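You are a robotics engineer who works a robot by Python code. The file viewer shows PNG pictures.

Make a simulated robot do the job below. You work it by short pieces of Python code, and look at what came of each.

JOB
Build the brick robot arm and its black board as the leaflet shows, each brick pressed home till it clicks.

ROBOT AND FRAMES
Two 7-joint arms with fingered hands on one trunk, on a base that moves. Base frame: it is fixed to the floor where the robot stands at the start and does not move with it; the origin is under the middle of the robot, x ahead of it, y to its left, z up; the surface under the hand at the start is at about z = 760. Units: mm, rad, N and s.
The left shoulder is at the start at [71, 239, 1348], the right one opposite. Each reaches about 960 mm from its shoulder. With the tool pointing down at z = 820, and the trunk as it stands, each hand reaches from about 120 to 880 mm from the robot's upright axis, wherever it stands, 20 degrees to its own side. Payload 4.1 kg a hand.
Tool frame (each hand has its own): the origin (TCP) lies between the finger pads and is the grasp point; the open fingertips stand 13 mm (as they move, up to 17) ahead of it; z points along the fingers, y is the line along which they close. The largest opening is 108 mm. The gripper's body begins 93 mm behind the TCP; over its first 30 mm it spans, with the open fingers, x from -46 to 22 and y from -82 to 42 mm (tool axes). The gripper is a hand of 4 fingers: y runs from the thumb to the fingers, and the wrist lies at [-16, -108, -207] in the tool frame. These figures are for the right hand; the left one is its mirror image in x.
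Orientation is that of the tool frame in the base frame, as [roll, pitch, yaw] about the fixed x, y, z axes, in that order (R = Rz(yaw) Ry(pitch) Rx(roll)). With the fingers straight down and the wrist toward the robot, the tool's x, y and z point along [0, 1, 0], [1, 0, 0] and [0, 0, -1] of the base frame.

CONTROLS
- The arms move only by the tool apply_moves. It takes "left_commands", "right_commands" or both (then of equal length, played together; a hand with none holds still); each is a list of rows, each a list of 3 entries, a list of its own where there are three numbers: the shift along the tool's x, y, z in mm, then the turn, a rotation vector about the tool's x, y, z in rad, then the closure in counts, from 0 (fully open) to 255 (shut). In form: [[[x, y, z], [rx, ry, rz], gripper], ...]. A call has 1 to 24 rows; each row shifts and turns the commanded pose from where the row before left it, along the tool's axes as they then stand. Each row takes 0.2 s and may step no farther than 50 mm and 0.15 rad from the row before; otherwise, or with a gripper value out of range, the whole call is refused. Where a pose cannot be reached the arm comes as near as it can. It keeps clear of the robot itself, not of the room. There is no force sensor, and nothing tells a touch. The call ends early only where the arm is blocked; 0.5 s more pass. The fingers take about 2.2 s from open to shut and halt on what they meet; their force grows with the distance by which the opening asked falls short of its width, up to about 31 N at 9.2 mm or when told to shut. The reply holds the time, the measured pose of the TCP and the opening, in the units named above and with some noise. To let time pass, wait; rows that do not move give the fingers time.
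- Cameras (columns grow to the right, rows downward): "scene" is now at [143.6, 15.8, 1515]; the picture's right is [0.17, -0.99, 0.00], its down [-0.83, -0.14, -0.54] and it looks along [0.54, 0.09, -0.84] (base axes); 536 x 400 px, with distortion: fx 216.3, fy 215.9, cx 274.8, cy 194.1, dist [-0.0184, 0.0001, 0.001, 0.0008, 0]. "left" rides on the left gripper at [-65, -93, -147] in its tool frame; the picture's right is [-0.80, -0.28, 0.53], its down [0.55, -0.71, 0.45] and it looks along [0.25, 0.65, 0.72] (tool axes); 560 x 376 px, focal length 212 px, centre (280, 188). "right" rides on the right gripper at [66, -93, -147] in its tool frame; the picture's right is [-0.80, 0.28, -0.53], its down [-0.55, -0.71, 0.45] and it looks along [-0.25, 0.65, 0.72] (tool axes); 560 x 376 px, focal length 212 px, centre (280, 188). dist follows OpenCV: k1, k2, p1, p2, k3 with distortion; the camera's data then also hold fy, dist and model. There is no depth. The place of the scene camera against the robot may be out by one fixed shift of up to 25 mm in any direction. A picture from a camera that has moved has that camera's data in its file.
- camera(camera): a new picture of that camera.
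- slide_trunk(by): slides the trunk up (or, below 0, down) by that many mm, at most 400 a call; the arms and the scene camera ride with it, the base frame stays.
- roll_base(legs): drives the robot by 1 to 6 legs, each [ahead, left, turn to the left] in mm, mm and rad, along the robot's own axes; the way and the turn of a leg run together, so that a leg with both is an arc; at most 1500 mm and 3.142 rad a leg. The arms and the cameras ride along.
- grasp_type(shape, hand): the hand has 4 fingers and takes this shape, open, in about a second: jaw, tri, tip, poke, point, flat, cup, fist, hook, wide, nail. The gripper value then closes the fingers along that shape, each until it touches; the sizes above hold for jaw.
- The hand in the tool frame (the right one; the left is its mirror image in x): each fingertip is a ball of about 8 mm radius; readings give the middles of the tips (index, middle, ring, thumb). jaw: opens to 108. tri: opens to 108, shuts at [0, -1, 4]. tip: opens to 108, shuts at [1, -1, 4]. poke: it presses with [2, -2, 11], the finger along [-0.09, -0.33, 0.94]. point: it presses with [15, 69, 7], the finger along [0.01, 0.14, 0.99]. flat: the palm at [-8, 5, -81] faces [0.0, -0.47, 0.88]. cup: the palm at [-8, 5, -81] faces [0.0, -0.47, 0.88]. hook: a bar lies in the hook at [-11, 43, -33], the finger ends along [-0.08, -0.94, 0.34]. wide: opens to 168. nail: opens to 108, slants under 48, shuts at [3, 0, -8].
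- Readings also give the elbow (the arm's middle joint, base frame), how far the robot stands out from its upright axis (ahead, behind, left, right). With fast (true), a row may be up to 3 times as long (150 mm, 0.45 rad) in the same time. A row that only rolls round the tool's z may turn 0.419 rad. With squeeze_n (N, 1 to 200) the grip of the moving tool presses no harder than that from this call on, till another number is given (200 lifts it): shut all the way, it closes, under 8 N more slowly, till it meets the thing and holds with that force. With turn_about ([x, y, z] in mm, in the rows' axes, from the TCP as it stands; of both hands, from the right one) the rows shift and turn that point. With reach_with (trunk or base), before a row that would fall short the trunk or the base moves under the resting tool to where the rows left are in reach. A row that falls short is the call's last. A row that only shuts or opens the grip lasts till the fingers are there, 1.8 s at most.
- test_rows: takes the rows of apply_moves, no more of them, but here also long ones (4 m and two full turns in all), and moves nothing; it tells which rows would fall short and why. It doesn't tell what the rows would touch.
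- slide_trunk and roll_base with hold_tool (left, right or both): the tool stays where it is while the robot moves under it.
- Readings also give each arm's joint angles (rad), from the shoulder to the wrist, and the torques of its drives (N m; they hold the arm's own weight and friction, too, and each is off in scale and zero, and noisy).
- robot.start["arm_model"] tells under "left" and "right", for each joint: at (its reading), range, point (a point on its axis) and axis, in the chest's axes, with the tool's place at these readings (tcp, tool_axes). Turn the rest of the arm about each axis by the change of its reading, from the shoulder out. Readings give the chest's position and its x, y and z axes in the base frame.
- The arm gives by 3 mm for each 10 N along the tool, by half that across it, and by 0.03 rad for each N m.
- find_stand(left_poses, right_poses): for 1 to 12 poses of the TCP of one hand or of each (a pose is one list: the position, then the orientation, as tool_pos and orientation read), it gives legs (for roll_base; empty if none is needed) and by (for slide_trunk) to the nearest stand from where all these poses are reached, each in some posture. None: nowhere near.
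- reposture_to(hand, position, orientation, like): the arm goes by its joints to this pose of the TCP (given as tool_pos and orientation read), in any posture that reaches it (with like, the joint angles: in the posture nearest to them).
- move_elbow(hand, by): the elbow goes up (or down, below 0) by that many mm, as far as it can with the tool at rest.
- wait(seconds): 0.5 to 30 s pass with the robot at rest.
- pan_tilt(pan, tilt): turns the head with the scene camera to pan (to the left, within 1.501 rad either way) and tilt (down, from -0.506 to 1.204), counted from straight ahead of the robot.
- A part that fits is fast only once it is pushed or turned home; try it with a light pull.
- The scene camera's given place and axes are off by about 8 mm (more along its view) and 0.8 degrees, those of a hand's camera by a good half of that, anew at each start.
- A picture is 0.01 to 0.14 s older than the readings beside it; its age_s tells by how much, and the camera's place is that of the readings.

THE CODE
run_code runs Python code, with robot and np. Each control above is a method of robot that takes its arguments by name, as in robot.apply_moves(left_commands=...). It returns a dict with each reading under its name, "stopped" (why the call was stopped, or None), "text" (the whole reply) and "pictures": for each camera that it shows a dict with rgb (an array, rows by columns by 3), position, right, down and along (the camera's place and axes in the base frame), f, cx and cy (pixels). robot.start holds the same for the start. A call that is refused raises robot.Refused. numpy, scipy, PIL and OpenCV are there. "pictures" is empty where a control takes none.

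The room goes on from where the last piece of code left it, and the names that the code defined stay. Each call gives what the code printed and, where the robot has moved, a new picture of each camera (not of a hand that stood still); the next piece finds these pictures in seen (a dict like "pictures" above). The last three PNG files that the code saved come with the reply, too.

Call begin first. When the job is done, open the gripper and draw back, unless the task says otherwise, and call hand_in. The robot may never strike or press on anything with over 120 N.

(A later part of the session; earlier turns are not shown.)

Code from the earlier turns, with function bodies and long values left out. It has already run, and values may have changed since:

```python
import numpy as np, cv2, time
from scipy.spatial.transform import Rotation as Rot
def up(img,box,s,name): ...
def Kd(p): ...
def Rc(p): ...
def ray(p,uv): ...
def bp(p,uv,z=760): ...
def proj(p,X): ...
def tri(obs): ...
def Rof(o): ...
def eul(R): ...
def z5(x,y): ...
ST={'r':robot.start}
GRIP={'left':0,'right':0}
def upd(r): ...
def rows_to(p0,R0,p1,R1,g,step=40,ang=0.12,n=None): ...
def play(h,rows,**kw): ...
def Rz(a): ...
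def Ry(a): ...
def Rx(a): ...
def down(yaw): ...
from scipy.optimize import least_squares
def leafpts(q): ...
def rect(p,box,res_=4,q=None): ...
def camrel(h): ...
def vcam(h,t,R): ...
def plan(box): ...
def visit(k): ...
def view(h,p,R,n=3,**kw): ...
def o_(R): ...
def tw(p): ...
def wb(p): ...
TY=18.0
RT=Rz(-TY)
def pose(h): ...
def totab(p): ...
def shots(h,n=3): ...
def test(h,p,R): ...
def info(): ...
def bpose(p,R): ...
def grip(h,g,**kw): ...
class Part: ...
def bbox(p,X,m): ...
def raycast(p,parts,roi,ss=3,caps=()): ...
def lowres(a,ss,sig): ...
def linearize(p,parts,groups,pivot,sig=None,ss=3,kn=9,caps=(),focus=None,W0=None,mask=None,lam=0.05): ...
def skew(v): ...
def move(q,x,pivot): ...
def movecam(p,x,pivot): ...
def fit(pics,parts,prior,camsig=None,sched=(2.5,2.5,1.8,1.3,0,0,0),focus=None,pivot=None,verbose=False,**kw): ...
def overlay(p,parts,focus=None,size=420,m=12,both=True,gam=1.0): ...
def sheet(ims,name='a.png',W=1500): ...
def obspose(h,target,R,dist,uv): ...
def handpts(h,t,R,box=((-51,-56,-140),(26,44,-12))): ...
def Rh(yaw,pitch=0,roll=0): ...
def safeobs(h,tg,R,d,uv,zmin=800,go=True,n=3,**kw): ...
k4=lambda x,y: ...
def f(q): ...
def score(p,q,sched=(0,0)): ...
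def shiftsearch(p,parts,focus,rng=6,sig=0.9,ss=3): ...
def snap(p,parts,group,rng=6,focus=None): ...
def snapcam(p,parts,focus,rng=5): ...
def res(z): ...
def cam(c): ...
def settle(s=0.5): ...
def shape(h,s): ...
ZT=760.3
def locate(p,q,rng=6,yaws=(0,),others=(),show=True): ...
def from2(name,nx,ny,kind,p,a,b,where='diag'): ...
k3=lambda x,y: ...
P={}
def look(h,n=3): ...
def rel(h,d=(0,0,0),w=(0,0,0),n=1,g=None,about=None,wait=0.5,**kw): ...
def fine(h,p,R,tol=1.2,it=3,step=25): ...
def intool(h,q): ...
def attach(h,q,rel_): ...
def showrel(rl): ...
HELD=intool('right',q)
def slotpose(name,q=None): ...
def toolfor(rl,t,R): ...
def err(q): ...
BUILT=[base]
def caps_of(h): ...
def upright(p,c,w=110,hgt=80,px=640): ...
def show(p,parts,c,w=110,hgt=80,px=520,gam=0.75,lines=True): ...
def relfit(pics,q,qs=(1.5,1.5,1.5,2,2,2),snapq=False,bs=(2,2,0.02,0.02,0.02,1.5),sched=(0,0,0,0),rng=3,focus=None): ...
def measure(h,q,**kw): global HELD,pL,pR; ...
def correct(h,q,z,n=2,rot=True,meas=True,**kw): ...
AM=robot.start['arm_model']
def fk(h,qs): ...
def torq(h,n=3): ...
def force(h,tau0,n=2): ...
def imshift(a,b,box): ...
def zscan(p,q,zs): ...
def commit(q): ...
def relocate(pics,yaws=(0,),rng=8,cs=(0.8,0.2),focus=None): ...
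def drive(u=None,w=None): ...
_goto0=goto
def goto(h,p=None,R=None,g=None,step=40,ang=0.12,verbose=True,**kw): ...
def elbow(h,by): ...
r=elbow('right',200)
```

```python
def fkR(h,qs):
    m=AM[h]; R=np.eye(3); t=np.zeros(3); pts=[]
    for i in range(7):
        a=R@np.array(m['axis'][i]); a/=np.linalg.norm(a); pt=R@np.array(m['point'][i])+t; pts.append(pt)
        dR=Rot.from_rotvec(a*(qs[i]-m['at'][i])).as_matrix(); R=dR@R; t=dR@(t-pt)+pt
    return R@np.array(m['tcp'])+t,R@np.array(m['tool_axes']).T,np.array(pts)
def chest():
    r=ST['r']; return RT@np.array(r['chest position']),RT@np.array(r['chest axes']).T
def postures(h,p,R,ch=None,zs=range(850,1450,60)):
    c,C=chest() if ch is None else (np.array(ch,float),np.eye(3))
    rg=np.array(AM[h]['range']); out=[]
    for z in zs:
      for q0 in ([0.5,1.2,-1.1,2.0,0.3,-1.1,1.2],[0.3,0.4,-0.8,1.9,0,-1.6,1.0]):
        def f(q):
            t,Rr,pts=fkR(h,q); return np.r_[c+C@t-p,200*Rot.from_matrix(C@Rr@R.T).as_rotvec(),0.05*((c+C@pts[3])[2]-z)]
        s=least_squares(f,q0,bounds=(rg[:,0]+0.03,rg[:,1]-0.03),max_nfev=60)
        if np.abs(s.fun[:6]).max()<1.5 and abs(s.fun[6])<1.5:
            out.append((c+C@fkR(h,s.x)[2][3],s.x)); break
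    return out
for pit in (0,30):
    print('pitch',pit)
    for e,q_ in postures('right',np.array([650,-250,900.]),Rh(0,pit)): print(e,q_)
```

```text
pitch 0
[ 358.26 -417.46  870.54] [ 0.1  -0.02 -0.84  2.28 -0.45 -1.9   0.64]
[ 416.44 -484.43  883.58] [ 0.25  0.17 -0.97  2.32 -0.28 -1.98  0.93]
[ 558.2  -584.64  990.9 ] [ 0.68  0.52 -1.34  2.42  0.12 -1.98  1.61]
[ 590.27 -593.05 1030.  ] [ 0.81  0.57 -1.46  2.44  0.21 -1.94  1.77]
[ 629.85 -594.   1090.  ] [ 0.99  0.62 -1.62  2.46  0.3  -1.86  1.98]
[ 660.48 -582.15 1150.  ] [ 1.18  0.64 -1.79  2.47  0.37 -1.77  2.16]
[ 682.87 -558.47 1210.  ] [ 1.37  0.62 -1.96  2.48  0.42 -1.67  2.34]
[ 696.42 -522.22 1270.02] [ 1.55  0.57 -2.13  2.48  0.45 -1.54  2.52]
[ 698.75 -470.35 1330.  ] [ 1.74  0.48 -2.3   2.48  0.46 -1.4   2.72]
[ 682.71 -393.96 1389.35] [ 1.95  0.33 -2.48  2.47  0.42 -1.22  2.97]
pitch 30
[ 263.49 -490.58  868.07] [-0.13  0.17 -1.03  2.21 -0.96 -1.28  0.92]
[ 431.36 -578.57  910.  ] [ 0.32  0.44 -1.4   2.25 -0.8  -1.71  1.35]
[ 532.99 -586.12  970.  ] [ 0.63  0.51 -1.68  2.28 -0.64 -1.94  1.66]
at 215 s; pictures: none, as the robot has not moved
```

```python
goto('left',[830,60,900],down(-45),g=60); settle(); pA=look('left'); info()
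goto('left',[900,-30,860],Rh(-80,0,0)); settle(); pB=look('left'); info()
up(pA['rgb'],(230,0,560,300),3.3,'a.png'); up(pB['rgb'],(200,0,560,300),3.3,'b.png')
```

```text
left at [831.81  61.47 896.4 ] err [ 1.81  1.47 -3.6 ] rot [ 2.  0. -1.] gap 83.5
base [ 223.25 -214.48    0.  ] 0.6211283417517564 chest [ 229.84 -212.   1248.4 ] t 217.9
left [831.8   61.78 898.2 ] rpy [  0.06   0.09 -45.03] elb [ 524.    341.91 1256.4 ] q [1.134, 1.29, -1.59, 2.005, 1.052, -0.456, 0.431] tri 83.5
right [ 652.29 -251.9   901.2 ] rpy [ 0.    0.21 -0.23] elb [ 452.22 -512.63  899.4 ] q [0.337, 0.258, -1.038, 2.354, -0.195, -2.012, 1.073] tri 48.9
left at [897.28 -32.46 861.8 ] err [-2.72 -2.46  1.8 ] rot [-4.  1.  2.] gap 83.5
base [ 223.25 -214.48    0.  ] 0.6211283417517564 chest [ 230.63 -212.15 1249.1 ] t 220.8
left [897.41 -32.4  861.8 ] rpy [ -0.11  -0.21 -79.87] elb [ 623.43  241.47 1213.2 ] q [1.215, 0.908, -1.452, 1.511, 1.972, -0.723, -0.836] tri 83.5
right [ 652.22 -252.09  901.3 ] rpy [ 0.    0.21 -0.23] elb [ 452.22 -512.63  899.4 ] q [0.337, 0.258, -1.038, 2.354, -0.195, -2.014, 1.073] tri 48.9
at 221 s; pictures: scene, left, a.png, b.png
```

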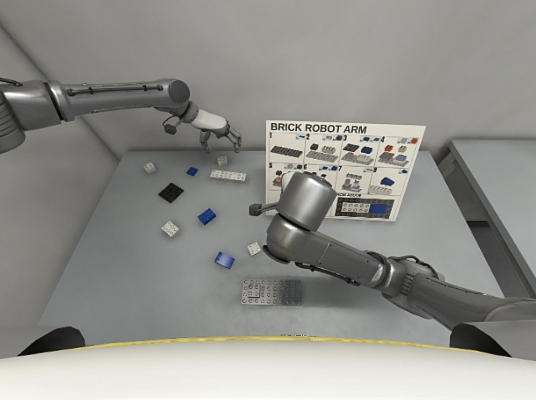

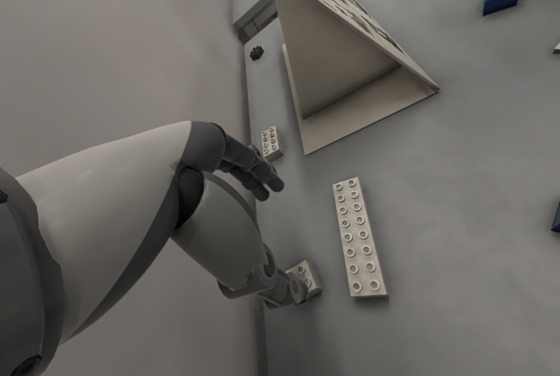

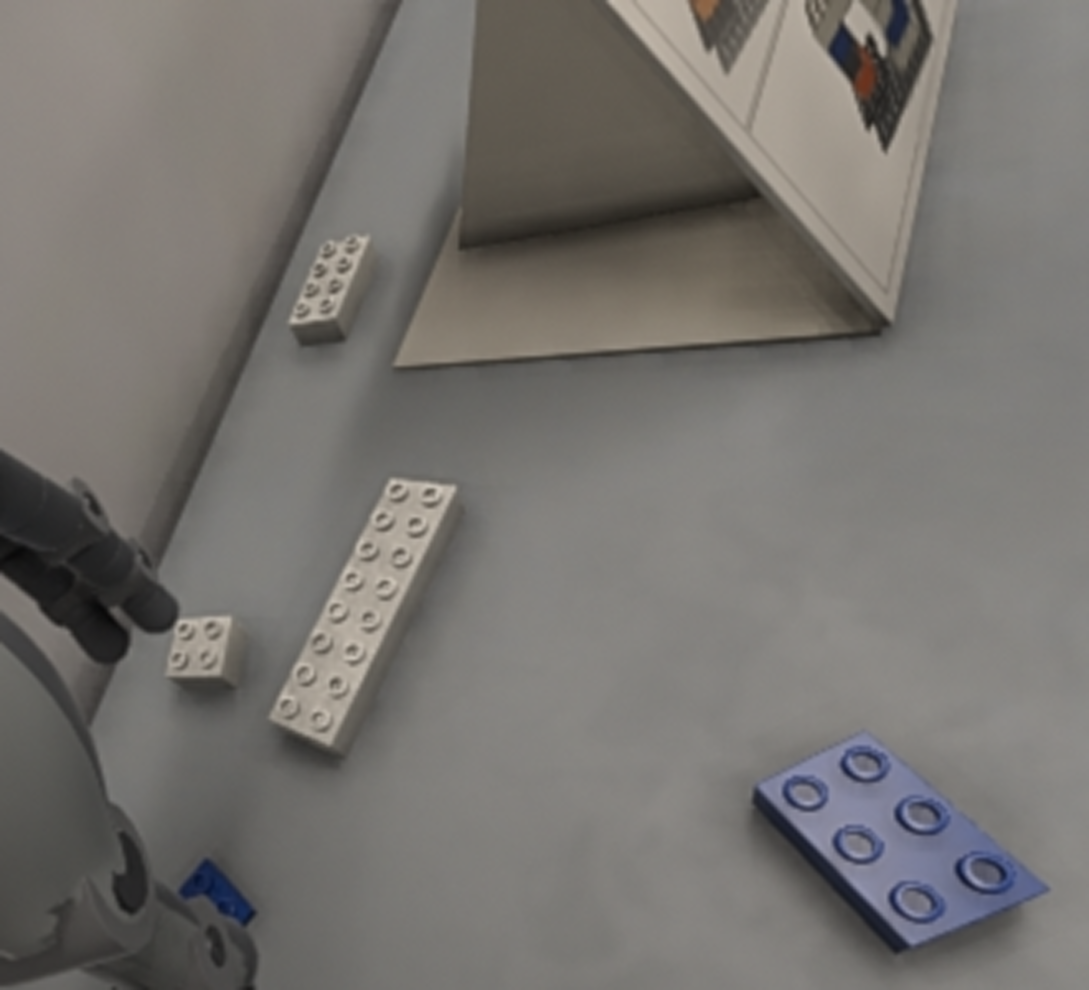

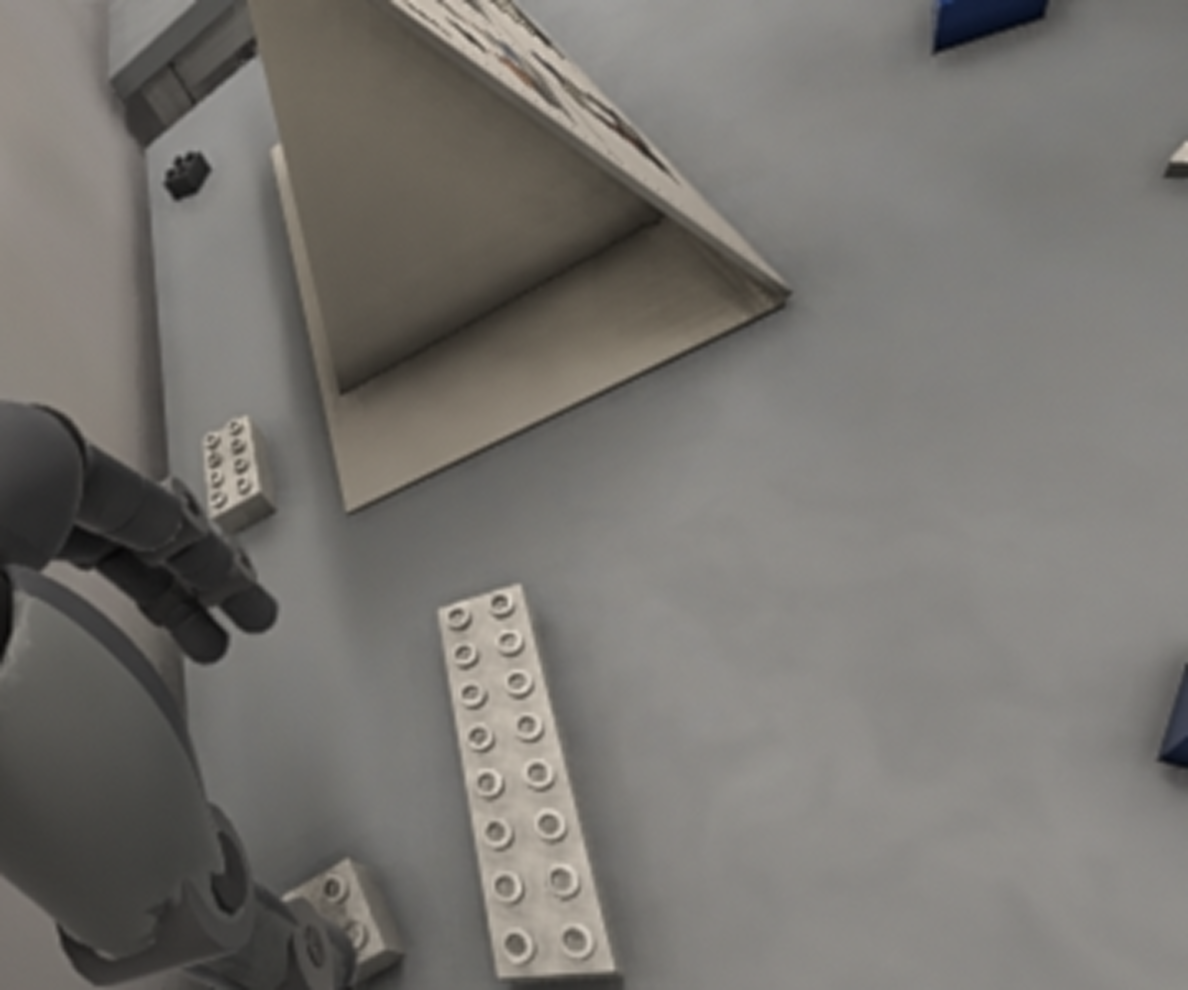

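```python
kA=lambda x,y:((x+0.5)/3.3-0.5+230,(y+0.5)/3.3-0.5); kB=lambda x,y:((x+0.5)/3.3-0.5+200,(y+0.5)/3.3-0.5)
P['w24']=from2('w24',4,2,'brick',pA,kA(302,309),kA(352,243))
P['w28']=from2('w28',8,2,'brick',pA,kA(288,707),kA(431,494))
P['w22a']=from2('w22a',2,2,'brick',pA,kA(179,659),kA(212,628))
for k in('w24','w28','w22a'):
    best=None
    q0=P[k]; print(q0)
    dy=2*np.degrees(np.arctan2(q0.ny-1,q0.nx-1)) if q0.nx>2 else 0
    locate(pA,q0,rng=3,yaws=(0,dy))
for k in('w24','w28'): locate(pB,P[k].copy(),rng=3)
print('flap',bp(pA,kA(394,367),761),bp(pB,kB(347,513),761),'wedge',bp(pA,kA(460,249),763),bp(pB,kB(340,393),763),'front',bp(pA,kA(893,322),765),bp(pB,kB(792,293),765))
print('edge',bp(pA,kA(404,0),760),bp(pA,kA(165,550),760),bp(pA,kA(93,725),760),bp(pB,kB(147,150),760),bp(pB,kB(166,440),760),bp(pB,kB(186,700),760))
print('dark2',bp(pB,kB(187,175),771))
r_=ray(pB,kB(249,0))[0]; print('wedge edge',pB['position']+r_*(-285-pB['position'][1])/r_[1])
sheet([overlay(pA,[P[k]],size=330) for k in('w24','w28','w22a')])
```

```text
w24: 936.75 -252.58 760.30 yaw -127.79 tilt 0.0,0.0
w24: 937.99 -253.99 760.32 yaw -91.51 tilt -0.0,0.0 score 0.87 [np.float64(3.52)] last [-0.01 -0.04 -0.05]
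w28: 851.76 -42.93 760.30 yaw -114.96 tilt 0.0,0.0
w28: 852.51 -43.38 760.26 yaw -98.84 tilt 0.0,-0.0 score 0.85 [np.float64(4.85)] last [ 0.01 -0.   -0.  ]
w22a: 927.42 -10.19 760.30 yaw -167.81 tilt 0.0,0.0
w22a: 928.57 -10.48 760.31 yaw -168.75 tilt -0.0,-0.0 score 0.85 [np.float64(3.33)] last [-0.   -0.   -0.04]
w24: 937.36 -255.69 760.32 yaw -91.60 tilt 0.0,-0.0 score 0.84 [np.float64(5.01)] last [ 0.04 -0.02 -0.05]
w28: 851.88 -44.15 760.64 yaw -98.95 tilt -0.0,-0.0 score 0.89 [np.float64(6.3)] last [-0.   -0.01 -0.  ]
flap [ 886.8  -196.17  761.  ] [ 886.23 -197.44  761.  ] wedge [ 870.48 -276.85  763.  ] [ 870.11 -280.81  763.  ] front [ 694.39 -184.4   765.  ] [ 693.43 -184.96  765.  ]
edge [ 988.65 -586.97  760.  ] [993.58 -73.88 760.  ] [991.82  38.24 760.  ] [ 985.89 -834.23  760.  ] [ 991.73 -339.84  760.  ] [ 992.34 -136.13  760.  ]
dark2 [ 937.31 -666.27  771.  ]
wedge edge [ 820.76 -285.    929.66]
at 221 s; pictures: a.png
```

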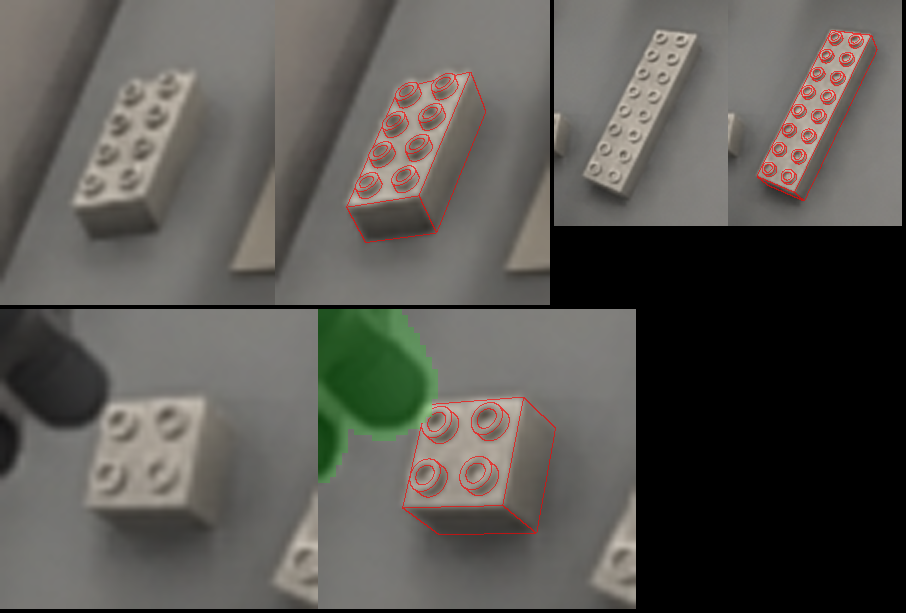

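```python
r=shape('left','point'); print(r['left_fingertips'],r['stands out'])
LEAF=[np.array(v) for v in([693,-185,762.],[845,-195,1025.],[821,-612,1025.],[669,-602,762.])]
_lp=np.array([LEAF[0]+(LEAF[1]-LEAF[0])*a+(LEAF[3]-LEAF[0])*b for a in np.linspace(0,1,21) for b in np.linspace(0,1,29)]+[[870-50*a/0.63,-279-250*b,763+262*a] for a in np.linspace(0,.8,12) for b in np.linspace(0,1,12)])
def armspheres(h,q_,ch=None):
    c,C=chest() if ch is None else (np.array(ch,float),np.eye(3))
    t,Rr,pts=fkR(h,q_); _,_,axs=fk(h,q_); pts=pts@C.T+c; axs=axs@C.T; t=c+C@t; Rr=C@Rr
    a5=axs[4]; fe=pts[4]+a5*((pts[5]-pts[4])@a5); sg=1 if h=='right' else -1
    S_=[('elbow',pts[3],80)]+[('fore',pts[4]+(fe-pts[4])*s,52) for s in np.linspace(0,1,7)]+[('wrist',pts[5],62),('wrist2',pts[6],50),('wrist3',pts[5]-(pts[6]-pts[5])*0.5,55)]
    S_+=[('cam',t+Rr@[sg*66,-93,-150],28),('cam2',t+Rr@[sg*35,-90,-165],25),('palm',t+Rr@[-sg*13,-20,-115],48),('palm',t+Rr@[-sg*13,15,-80],42)]
    return S_
def iknear(h,p,R,q0=None):
    c,C=chest(); q0=np.array(ST['r'][h+'_joint angles'] if q0 is None else q0); rg=np.array(AM[h]['range'])
    def f(q):
        t,Rr,pts=fkR(h,q); return np.r_[c+C@t-p,200*Rot.from_matrix(C@Rr@R.T).as_rotvec(),1.0*(q-q0)]
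    s=least_squares(f,np.clip(q0,rg[:,0]+1e-3,rg[:,1]-1e-3),bounds=(rg[:,0],rg[:,1])); return s.x,np.abs(s.fun[:6]).max()
def clear(h,q_=None):
    q_=ST['r'][h+'_joint angles'] if q_ is None else q_; S_=armspheres(h,q_)
    lf=min((np.linalg.norm(_lp-c,axis=1).min()-r,n) for n,c,r in S_); wl=min((1002-c[0]-r,n) for n,c,r in S_); sw=min((485-c[1]-r,n) for n,c,r in S_); tb=min((c[2]-r-760,n) for n,c,r in S_)
    return 'leaflet %.0f %s | back wall %.0f %s | side wall %.0f %s | table %.0f %s'%(lf+wl+sw+tb)
print(clear('left')); print(clear('right'))
tipL=np.array(r['left_fingertips'][0])
for yaw,pit,roll in [(-90,5,0),(-80,5,0),(-90,5,8),(-75,5,0),(-90,5,-8)]:
    R=Rh(yaw,pit,roll); t=np.array([937.9,-239,787])-R@tipL; q_,e=iknear('left',t,R); print(yaw,pit,roll,t,round(e,1),clear('left',q_),(np.array(r['left_fingertips'])@R.T+t)[:,2])
```

```text
[[-14.1, 65.2, 2.3], [11.0, -7.5, -58.2], [26.8, -10.7, -61.8], [-11.2, 34.5, -28.8]] [727.0, 289.0, 533.0, 384.0]
leaflet 135 palm | back wall 50 wrist | side wall 161 elbow | table 144 palm
leaflet 91 palm | back wall 297 palm | side wall 642 cam | table 59 elbow
-90 5 0 [ 952.   -173.85  783.61] 0.0 leaflet 90 fore | back wall -28 wrist | side wall 357 elbow | table 63 palm [787.   840.93 844.24 815.31]
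-80 5 0 [ 940.47 -172.39  783.61] 0.0 leaflet 68 fore | back wall 5 palm | side wall 299 elbow | table 63 palm [787.   840.93 844.24 815.31]
-90 5 8 [ 951.54 -173.68  785.54] 0.0 leaflet 69 fore | back wall 1 wrist | side wall 304 elbow | table 66 palm [787.   843.83 849.29 815.41]
-75 5 0 [ 934.66 -172.42  783.61] 0.0 leaflet 59 fore | back wall 11 palm | side wall 283 elbow | table 63 palm [787.   840.93 844.24 815.31]
-90 5 -8 [ 952.18 -174.02  781.63] 7.2 leaflet 85 fore | back wall -40 wrist | side wall 419 elbow | table 62 palm [787.   836.87 837.95 814.6 ]
at 222 s; pictures: scene, left
```

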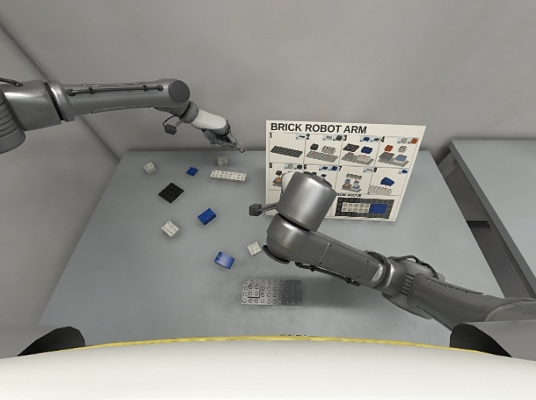

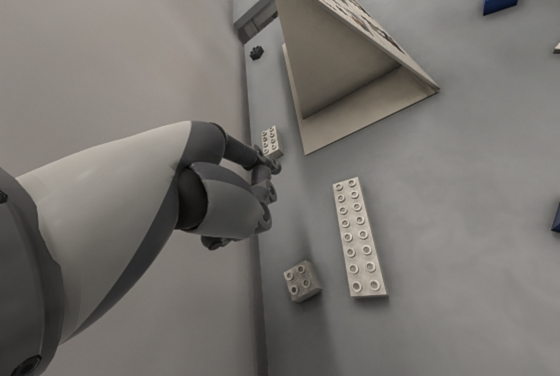

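```python
for yaw,pit,roll in [(-75,15,8),(-75,20,10),(-70,20,5),(-80,20,15),(-70,25,10),(-65,25,0)]:
    R=Rh(yaw,pit,roll); t=np.array([937.9,-239,787])-R@tipL; q_,e=iknear('left',t,R); print(yaw,pit,roll,t,round(e,1),clear('left',q_),(np.array(r['left_fingertips'])@R.T+t)[:,2],q_)
```

```text
-75 15 8 [ 934.49 -173.58  774.22] 0.0 leaflet 77 fore | back wall 26 palm | side wall 248 elbow | table 54 palm [787.   829.43 834.17 809.19] [ 1.06  0.59 -1.42  1.28  1.88 -0.34 -0.89]
-75 20 10 [ 934.65 -174.77  769.13] 0.0 leaflet 89 fore | back wall 30 palm | side wall 240 elbow | table 48 palm [787.   822.22 827.03 805.75] [ 0.97  0.59 -1.3   1.28  1.92 -0.33 -1.04]
-70 20 5 [ 929.54 -175.56  768.01] 0.0 leaflet 87 fore | back wall 29 palm | side wall 239 elbow | table 47 palm [787.   820.83 824.4  805.85] [ 0.99  0.6  -1.34  1.29  1.94 -0.3  -0.93]
-80 20 15 [ 939.74 -174.42  770.22] 0.0 leaflet 92 fore | back wall 31 palm | side wall 241 elbow | table 49 palm [787.   823.15 829.17 805.43] [ 0.94  0.58 -1.24  1.26  1.93 -0.36 -1.18]
-70 25 10 [ 929.68 -176.99  763.72] 0.0 leaflet 91 fore | back wall 38 palm | side wall 229 elbow | table 42 palm [787.   814.22 818.57 802.24] [ 0.92  0.61 -1.3   1.33  1.9  -0.19 -1.  ]
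-65 25 0 [ 925.3  -178.61  761.53] 0.0 leaflet 98 cam | back wall 31 palm | side wall 238 elbow | table 38 palm [787.   811.11 813.02 802.21] [ 0.89  0.57 -1.18  1.24  2.02 -0.35 -1.04]
at 222 s; pictures: none, as the robot has not moved
```

```python
R=Rh(-75,18,10); t=np.array([937.9,-239,787])-R@tipL
goto('left',t+[-10,90,50],R,step=25); print(clear('left'))
goto('left',t+[0,0,25],R,step=15); print(clear('left'))
fine('left',t+[0,0,18],R,it=2); print(clear('left'),ST['r']['left_fingertips'][0])
p=look('left'); p['mask']=None; q=P['w24']; locate(p,q,rng=3)
tt,Rt=pose('left'); print('tip',tt+Rt@ST['r']['left_fingertips'][0])
sheet([show(p,[q],q.t+[0,0,20])])
```

```text
left at [926.74 -84.83 821.7 ] err [ 2.24 -0.62  0.37] rot [ 1.  0. -7.] gap 0.1
leaflet 128 palm | back wall 42 palm | side wall 163 elbow | table 104 palm
left at [ 933.52 -173.04  794.6 ] err [-0.98  1.16 -1.73] rot [ 1. -1.  2.] gap 0.1
leaflet 83 fore | back wall 33 palm | side wall 230 elbow | table 78 palm
left fine 2 err [-1.05 -2.6  -1.93] [ 0.08 -0.04  0.1 ]
leaflet 79 fore | back wall 34 palm | side wall 234 elbow | table 71 palm [-13.9, 63.5, 3.0]
w24: 938.75 -258.09 760.45 yaw -91.88 tilt -0.0,-0.0 score 0.55 [np.float64(5.03)] last [-0.    0.01 -0.  ]
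tip [ 936.89 -240.16  801.83]
at 229 s; pictures: scene, left, a.png
```

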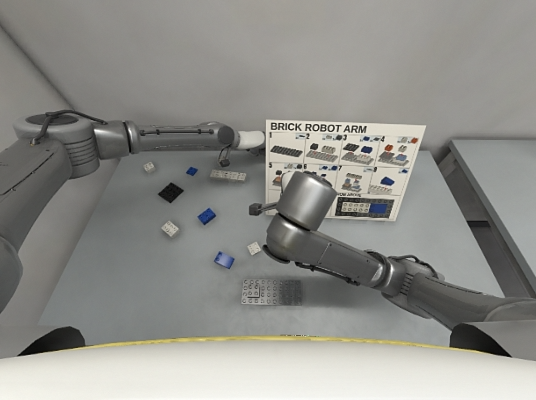

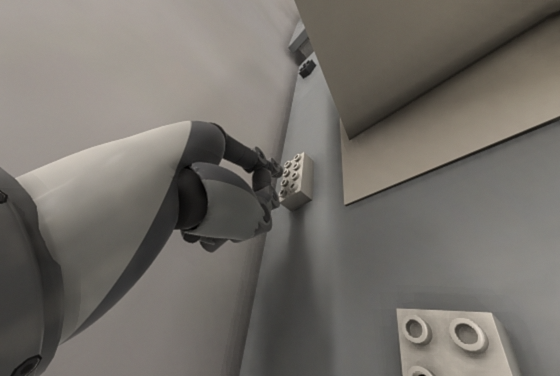

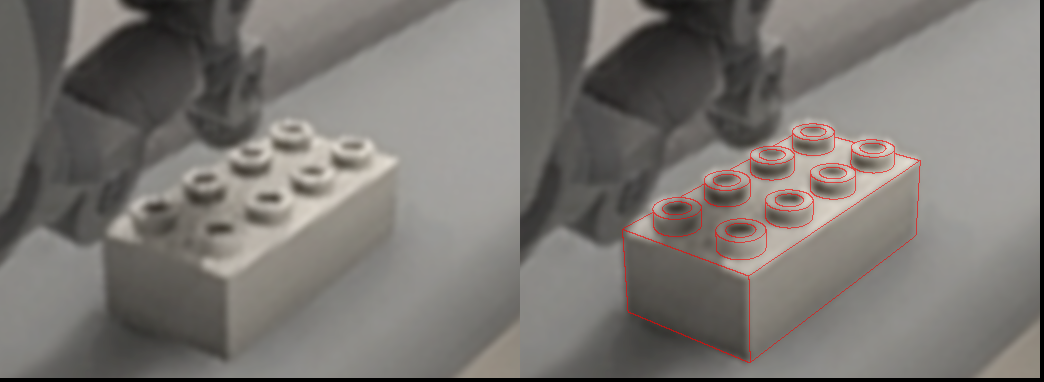

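```python
def tipof(h,i=0):
    tt,Rt=pose(h); return tt+Rt@ST['r'][h+'_fingertips'][i]
rel('left',[2,-1.5,-9],n=3); tau0=torq('left',2); print(tipof('left'))
for i in range(5):
    rel('left',[0,0,-2],n=1); F=force('left',tau0,1); print(tipof('left'),F)
    if F[2]<-3: break
p=look('left'); sheet([show(p,[q],q.t+[0,0,20])])
```

```text
[ 939.51 -240.58  793.52]
[ 940.71 -241.08  790.02] [0.03 0.33 0.04]
[ 940.8  -240.8   788.52] [ 0.29  0.06 -0.52]
[ 939.75 -240.71  788.5 ] [ 0.07 -0.11 -0.19]
[ 940.15 -244.48  789.37] [-0.36  0.17  0.5 ]
[ 940.17 -244.07  787.07] [-0.36 -0.04 -0.35]
at 240 s; pictures: scene, left, a.png
```

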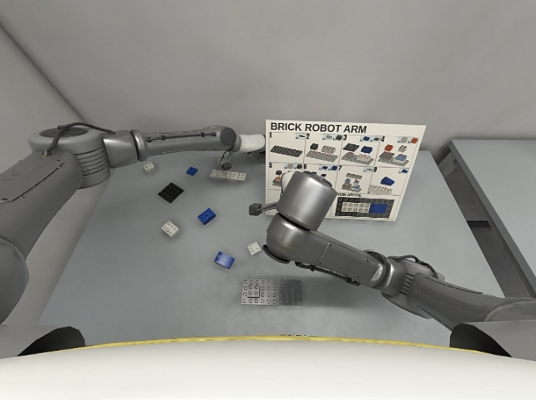

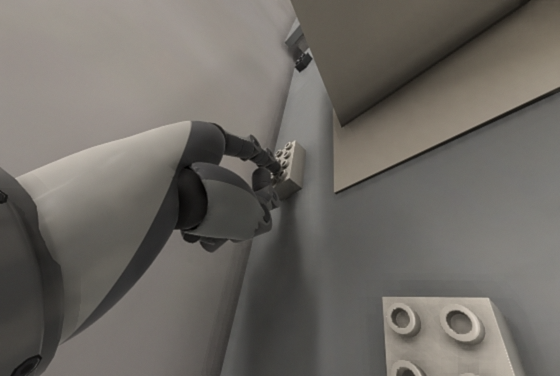

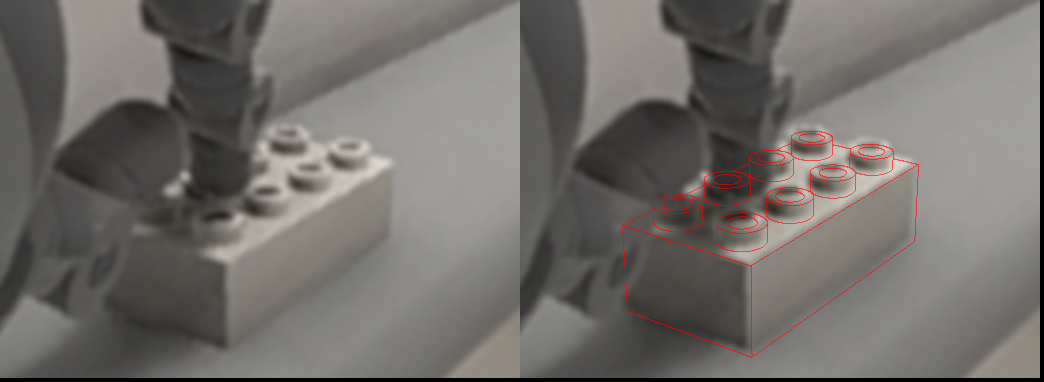

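```python
rel('left',[0,40,0],n=10); print(tipof('left'),force('left',tau0,1),ST['r']['left_fingertips'][0])
q.t+=[0,40,0]
p=look('left'); sheet([show(p,[q],q.t+[0,0,20])])
```

```text
[ 939.15 -205.37  788.66] [-1.6   1.15  0.29] [-14.4, 67.3, -0.1]
at 244 s; pictures: scene, left, a.png
```

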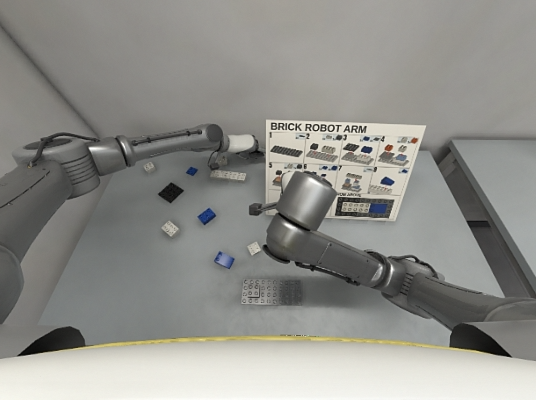

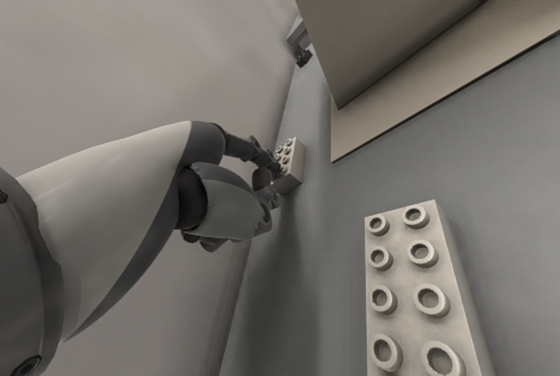

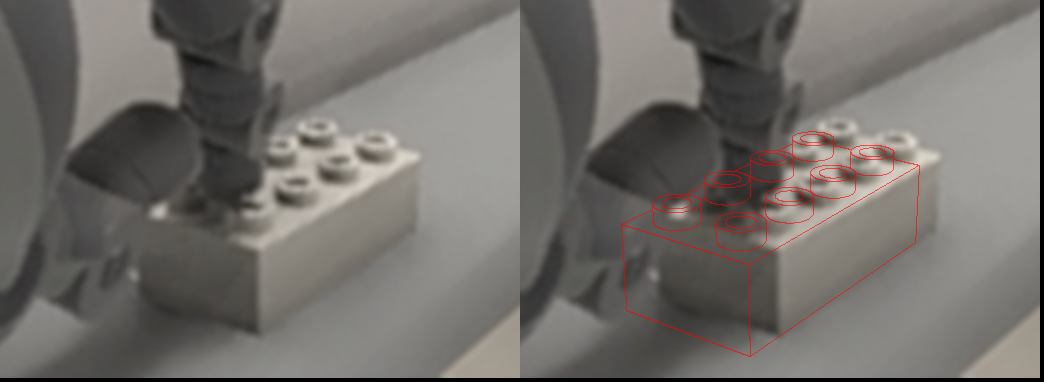

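```python
rel('left',[0,0,18],n=3)
p=look('left'); p['mask']=None; q.t+=[0,-9,0]; locate(p,q,rng=6,yaws=(-4,0,4))
R=Rh(-75,10,10); tip0=np.array([-14,64.5,2.6]); tgt=q.t+Rz(q.yaw)@[-16,0,0]; tgt[2]=800
fine('left',tgt-R@tip0,R,it=2); print(clear('left'),tipof('left'),tipof('left',3))
tau0=torq('left',1)
rel('left',[0,0,-22],n=8); print(tipof('left'),force('left',tau0,1),ST['r']['left_fingertips'][0],tipof('left',3))
rel('left',[0,35,0],n=12); q.t+=[0,35,0]; print(tipof('left'),force('left',tau0,1),ST['r']['left_fingertips'][0])
p=look('left'); sheet([show(p,[q],q.t+[0,0,20])])
```

```text
w24: 938.20 -223.86 760.55 yaw -92.00 tilt -0.1,-0.0 score 0.65 [np.float64(3.92)] last [-0.01  0.    0.  ]
left fine 1 err [-0.46  0.09 -0.82] [-0.09  0.02  0.13]
leaflet 89 fore | back wall 29 palm | side wall 236 elbow | table 78 palm [ 937.16 -211.97  802.32] [ 926.89 -174.65  825.21]
[ 936.9  -214.78  786.35] [-1.57  0.88 -8.87] [-15.0, 68.9, -0.7] [ 925.62 -176.65  807.94]
[ 936.51 -178.6   787.45] [-2.71  3.52 -7.48] [-13.7, 66.8, 0.5]
at 255 s; pictures: scene, left, a.png
```

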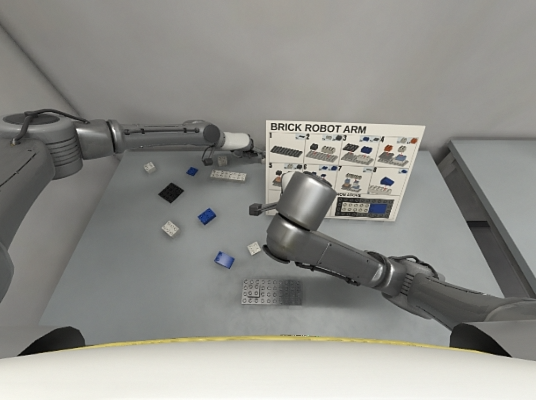

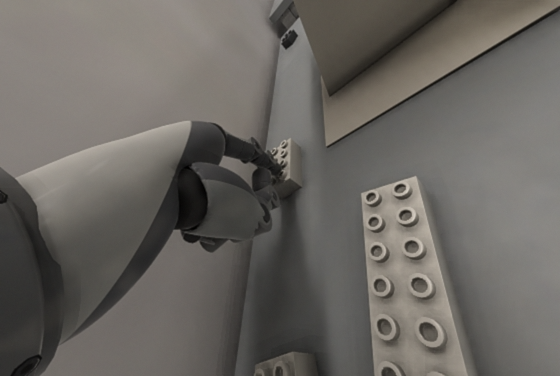

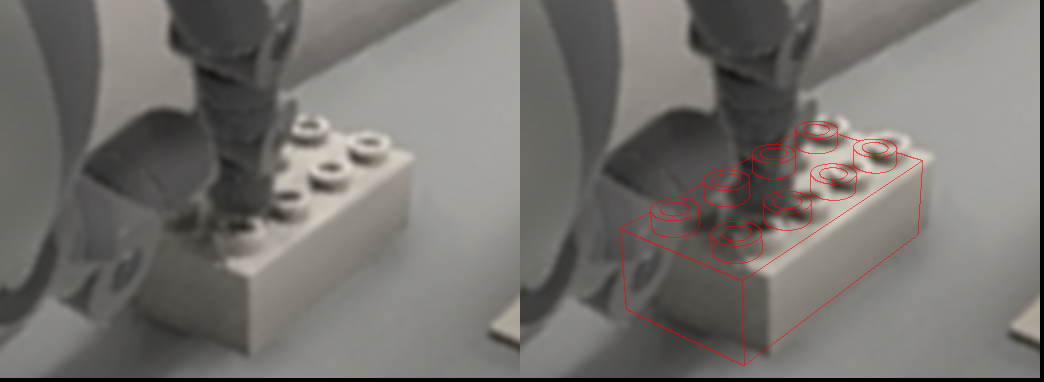

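```python
rel('left',[-10,78,0.5],n=22); q.t+=[-10,74,0]; print(tipof('left'),force('left',tau0,1))
rel('left',[0,0,45],n=6)
goto('left',[900,-50,850],Rh(-85,0,5)); shape('left','tri'); grip('left',45); settle()
p=look('left'); locate(p,q,rng=8,yaws=(-12,-8,-4,0,4,8,12)); print(clear('left'),ST['r']['left_finger_gap'])
sheet([show(p,[q,P['w22a'],P['w28']],q.t+[0,0,20],w=160,hgt=120)])
```

```text
[927.72 -99.81 786.76] [-3.47  3.71 -5.76]
left at [900.59 -51.1  851.5 ] err [ 0.59 -1.1   1.5 ] rot [ 1. -3.  4.] gap 103.7
w24: 924.38 -109.74 760.54 yaw -90.57 tilt -0.1,-0.1 score 0.69 [np.float64(3.98)] last [ 0.01 -0.02 -0.09]
leaflet 118 palm | back wall 55 wrist | side wall 171 elbow | table 133 palm 88.4
at 267 s; pictures: scene, left, a.png
```

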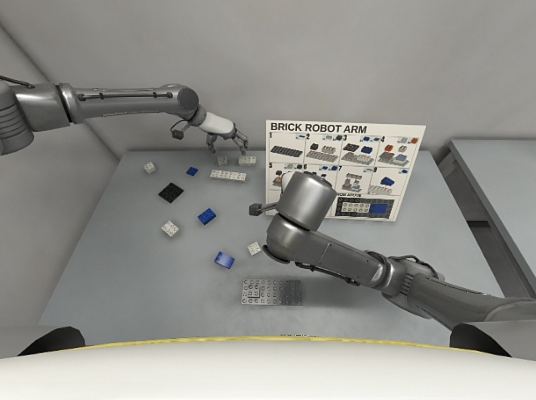

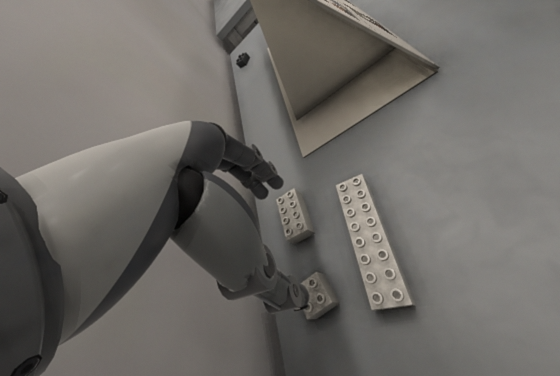

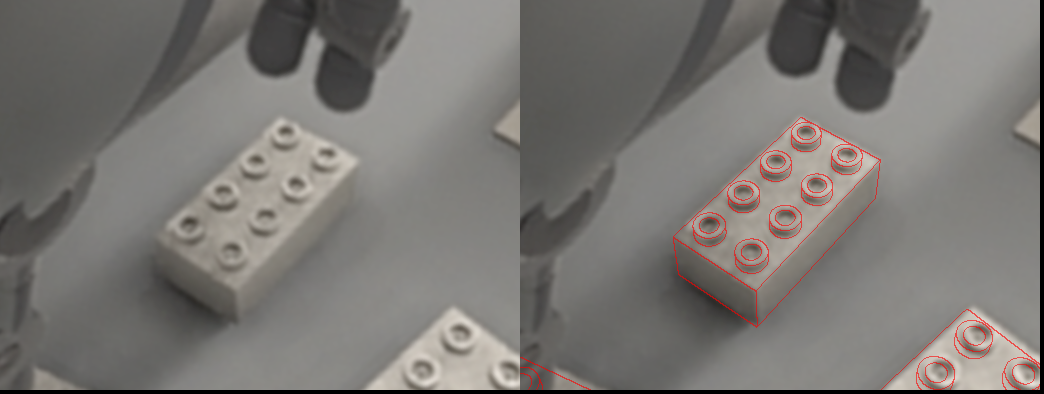

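```python
def approach(h,q,R,g,z=19.0,off=(0,0),hover=22,others=()):
    def tgt(): return q.t+R@[off[0],off[1],0]*np.array([1,1,0])+[0,0,z]
    q_,e=iknear(h,tgt(),R); print('at grasp:',clear(h,q_))
    goto(h,tgt()+[0,0,hover+25],R,g=g,step=30); fine(h,tgt()+[0,0,hover],R,it=2)
    q.t[2]=ZT; q.R=Rz(q.yaw); p=look(h); locate(p,q,rng=3,others=others)
    d=tgt()-pose(h)[0]; rel(h,d*[1,1,0]+[0,0,d[2]+6],n=4)
    for i in range(3):
        p=look(h); q.t[2]=ZT; locate(p,q,rng=2,show=False,others=others); d=tgt()-pose(h)[0]
        if i>0 and np.abs(d).max()<1.0: break
        rel(h,d,n=2)
    print(q,'| off',pose(h)[0]-tgt(),showrel(intool(h,q)),ST['r'][h+'_finger_gap'])
    return look(h)
R=Rh(q.yaw,0,6); q_,e=iknear('left',q.t+[0,0,19],R); print(clear('left',q_),e)
p=approach('left',q,R,55,off=(-1,0))
sheet([show(p,[q],q.t+[0,0,20],w=140,hgt=100)])
```

```text
leaflet 101 fore | back wall 20 wrist | side wall 251 elbow | table 58 palm 0.004817671239372573
at grasp: leaflet 101 fore | back wall 21 wrist | side wall 250 elbow | table 58 palm
left at [ 923.93 -109.99  824.3 ] err [ 0.54 -0.26 -2.24] rot [-1. -0. -3.] gap 84.3
left fine 2 err [-1.58  0.64  1.86] [-0.2  -0.01  0.25]
w24: 926.01 -109.42 760.39 yaw -90.43 tilt -0.0,-0.0 score 0.57 [np.float64(3.13)] last [-0.01 -0.02 -0.02]
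w24: 926.14 -109.28 760.45 yaw -90.37 tilt -0.1,-0.1 | off [ 0.43 -0.53 -1.15] in tool [-1.31 -0.58 17.81] rot [-5.93  0.09 -0.06] 84.3
at 276 s; pictures: scene, left, a.png
```

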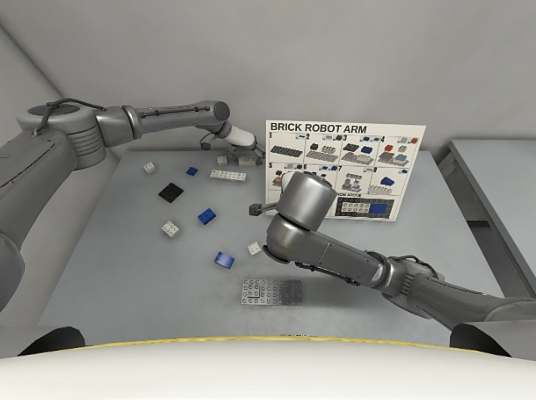

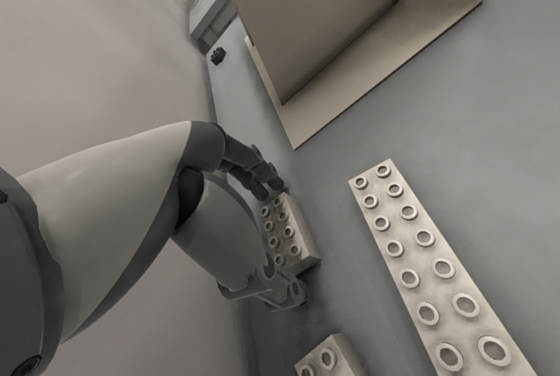

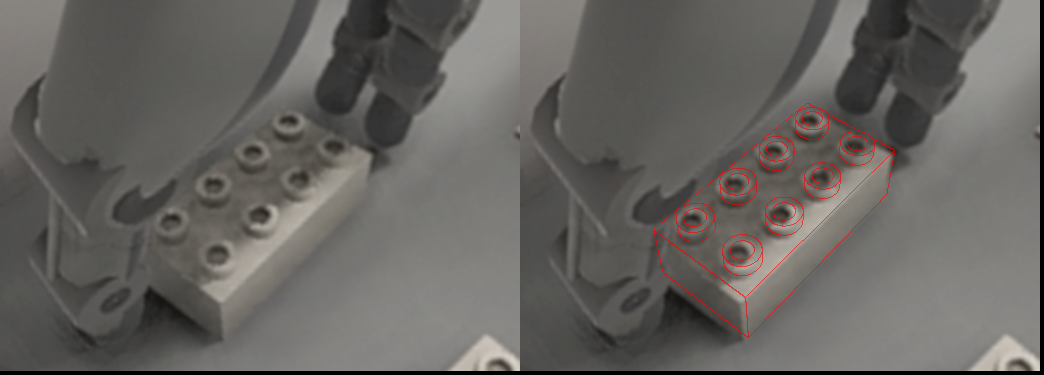

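```python
def take(h,q,sq=18,lift=40):
    global HELD
    HELD=intool(h,q)
    grip(h,255,squeeze_n=sq); settle(); r=ST['r']; print('gap',r[h+'_finger_gap'],r[h+'_fingertips'])
    rel(h,[0,0,8],n=2,wait=0); rel(h,[0,0,lift-8],n=3); r=ST['r']; print('gap',r[h+'_finger_gap'])
    attach(h,q,HELD); p=look(h); print(snap(p,[q],q.group,3))
    o=fit([p],[q],{q.group:[2,2,1.0,1.5,1.5,3]},sched=(1.0,0,0,0)); HELD=intool(h,q); print(q,o['rms'],showrel(HELD))
    return p
p=take('left',q)
sheet([show(p,[q],q.t+[0,0,10],w=140,hgt=100)])
```

```text
gap 56.8 [[-9.3, 37.2, 3.3], [9.4, 36.4, 3.3], [27.1, -6.9, -66.3], [4.0, -36.9, 3.0]]
gap 56.8
(array([-0.44, -1.65,  0.  ]), np.float64(0.524506765925685))
w24: 923.78 -109.79 799.29 yaw -90.46 tilt -0.2,-0.1 [np.float64(3.31)] in tool [-1.85  1.15 17.72] rot [-5.92  0.04 -0.14]
at 281 s; pictures: scene, left, a.png
```

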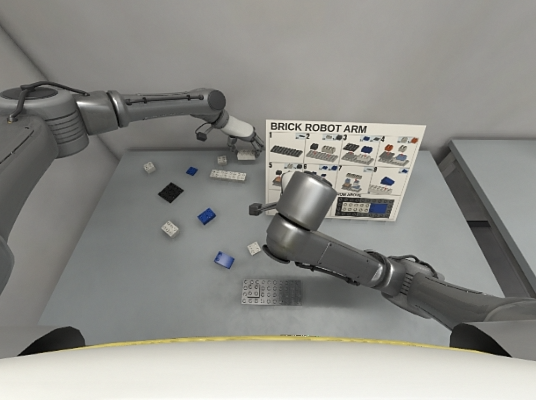

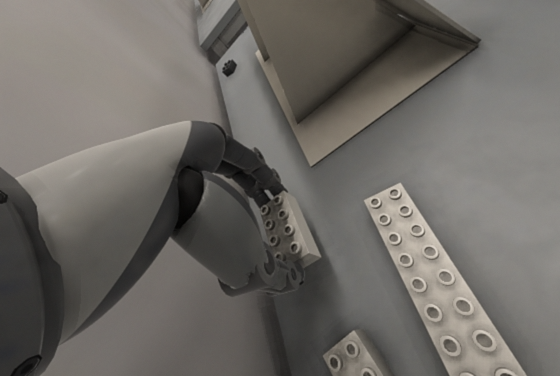

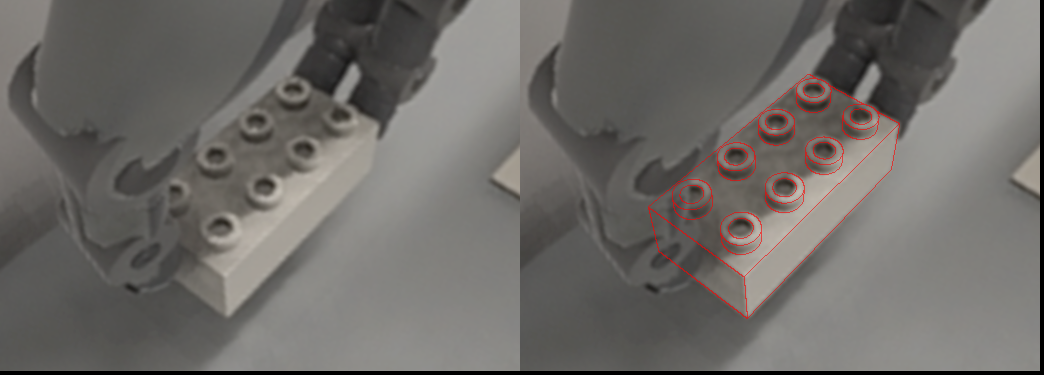

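```python
goto('left',[850,-20,850],Rh(-90,0,6))
drive(u=0)
upd(robot.slide_trunk(by=90)); settle(); info()
OBS_RR=Rh(70,35,-25)
goto('right',[470,-330,940],down(20)); elbow('right',100)
shape('right','fist')
print(test('right',[545,-380,880],OBS_RR))
```

```text
left at [850.75 -18.4  849.  ] err [ 0.75  1.6  -1.  ] rot [ 2.  2. -1.] gap 56.8
base [   3.58 -213.24    0.  ] 0.964903018830249 chest [   7.9  -211.28 1246.5 ] t 285.1
left [627.16 -16.93 849.  ] rpy [  5.79   0.15 -89.94] elb [ 374.66  277.08 1215.7 ] q [1.178, 1.011, -1.494, 1.71, 1.901, -0.649, -0.96] tri 56.8
right [ 429.27 -250.62  901.3 ] rpy [ 0.    0.21 -0.11] elb [ 226.72 -514.12  898.9 ] q [0.339, 0.257, -1.038, 2.356, -0.195, -2.018, 1.073] tri 48.9
base [   3.58 -213.24    0.  ] 0.964903018830249 chest [   8.38 -212.38 1337.8 ] t 287.2
left [627.41 -16.17 939.4 ] rpy [  5.79   0.15 -89.94] elb [ 375.6   274.15 1305.6 ] q [1.178, 1.011, -1.494, 1.709, 1.901, -0.648, -0.96] tri 56.4
right [ 429.68 -251.59  991.2 ] rpy [ 0.    0.21 -0.11] elb [ 228.31 -514.74  986.8 ] q [0.337, 0.255, -1.038, 2.356, -0.197, -2.018, 1.072] tri 48.9
right at [ 472.82 -331.12  940.4 ] err [ 2.82 -1.12  0.4 ] rot [ 2. -4.  1.] gap 48.9
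right elbow [ 280.23 -709.63 1128.4 ] [0.557, 0.88, -1.25, 2.361, 0.162, -1.351, 1.232] [ 472.63 -331.37  940.4 ]
every row is in reach
at 292 s; pictures: scene, right, left
```

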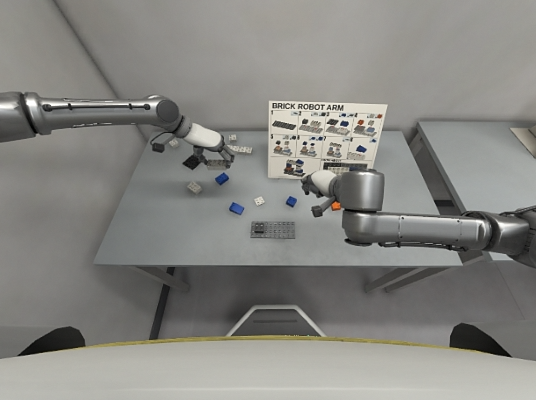

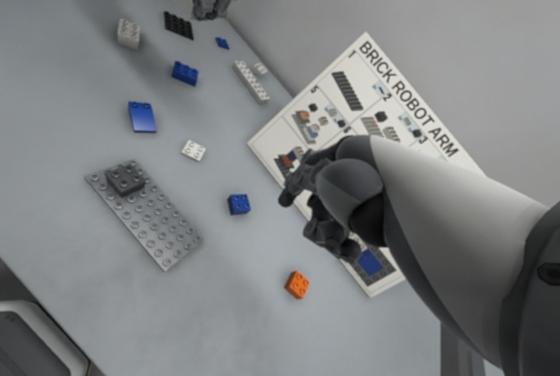

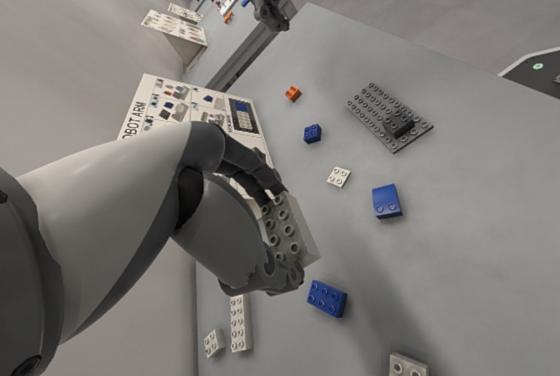

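```python
print(settle()['right_fingertips'])
goto('right',[545,-380,880],OBS_RR); goto('right',[545,-375,840],OBS_RR); settle(); print(clear('right'),ST['r']['right_fingertips'],[tipof('right',i)[2] for i in range(4)])
pR=look('right'); pL=look('left'); relocate([pR,pL],rng=5)
ts,Rs=slotpose('w24',q); tt,Rt=toolfor(HELD,ts,Rs)
goto('left',tt+[0,40,90],Rt); goto('left',tt+[0,0,45],Rt); fine('left',tt+[0,0,14],Rt,it=2); info()
attach('left',q,HELD); measure('left',q)
sheet([show(pp,BUILT+[q],q.t,w=130,hgt=90) for pp in(pR,pL)])
```

```text
[[8.0, 19.7, -8.7], [-10.9, -6.6, -62.0], [-26.2, -11.1, -67.7], [8.3, 20.8, -22.3]]
right at [ 542.28 -378.18  880.  ] err [-2.72  1.82  0.  ] rot [1. 1. 1.] gap 0.0
right at [ 544.85 -376.08  840.4 ] err [-0.15 -1.08  0.4 ] rot [ 2. -1.  1.] gap 0.0
leaflet 182 palm | back wall 449 palm | side wall 843 palm | table 70 fore [[8.9, 14.6, -12.8], [-10.9, -6.6, -62.0], [-26.4, -9.2, -68.8], [8.3, 18.9, -24.9]] [np.float64(855.4176481372705), np.float64(886.6335020735405), np.float64(895.5377855017799), np.float64(867.0811221814608)]
score 0.89 0 [0.09 1.12 0.  ] base: 460.07 -205.37 760.30 yaw -91.04 tilt -0.0,-0.0 [2.41, 2.98] 0.06
left at [ 458.92 -194.95  875.1 ] err [-0.6   1.24  0.58] rot [-4. -3. -3.] gap 56.5
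left at [ 457.59 -236.27  826.6 ] err [-1.93 -0.08 -2.92] rot [ 7.  0. -3.] gap 56.5
left fine 2 err [-1.15  1.99 -1.32] [-0.03  0.03 -0.1 ]
base [   3.58 -213.24    0.  ] 0.964903018830249 chest [   7.39 -215.43 1336.5 ] t 303.2
left [ 458.36 -234.2   797.2 ] rpy [  5.9   -0.09 -90.99] elb [ 362.76  182.22 1124.4 ] q [0.831, 0.599, -1.597, 1.85, 0.7, -0.59, 0.017] tri 56.5
right [ 545.3  -376.32  840.6 ] rpy [-24.88 -35.18  70.02] elb [ 111.6 -674.6 1025.8] q [0.019, 0.665, -0.646, 1.566, -0.672, 0.326, 0.78] fist 0.0
w24 err [-2.    3.28 12.77] rot [ 0.28  0.4  -0.72] rms [1.26, 1.04] last 0.07 | base [ 460.62 -205.63] -91.01
at 303 s; pictures: scene, right, left, a.png
```

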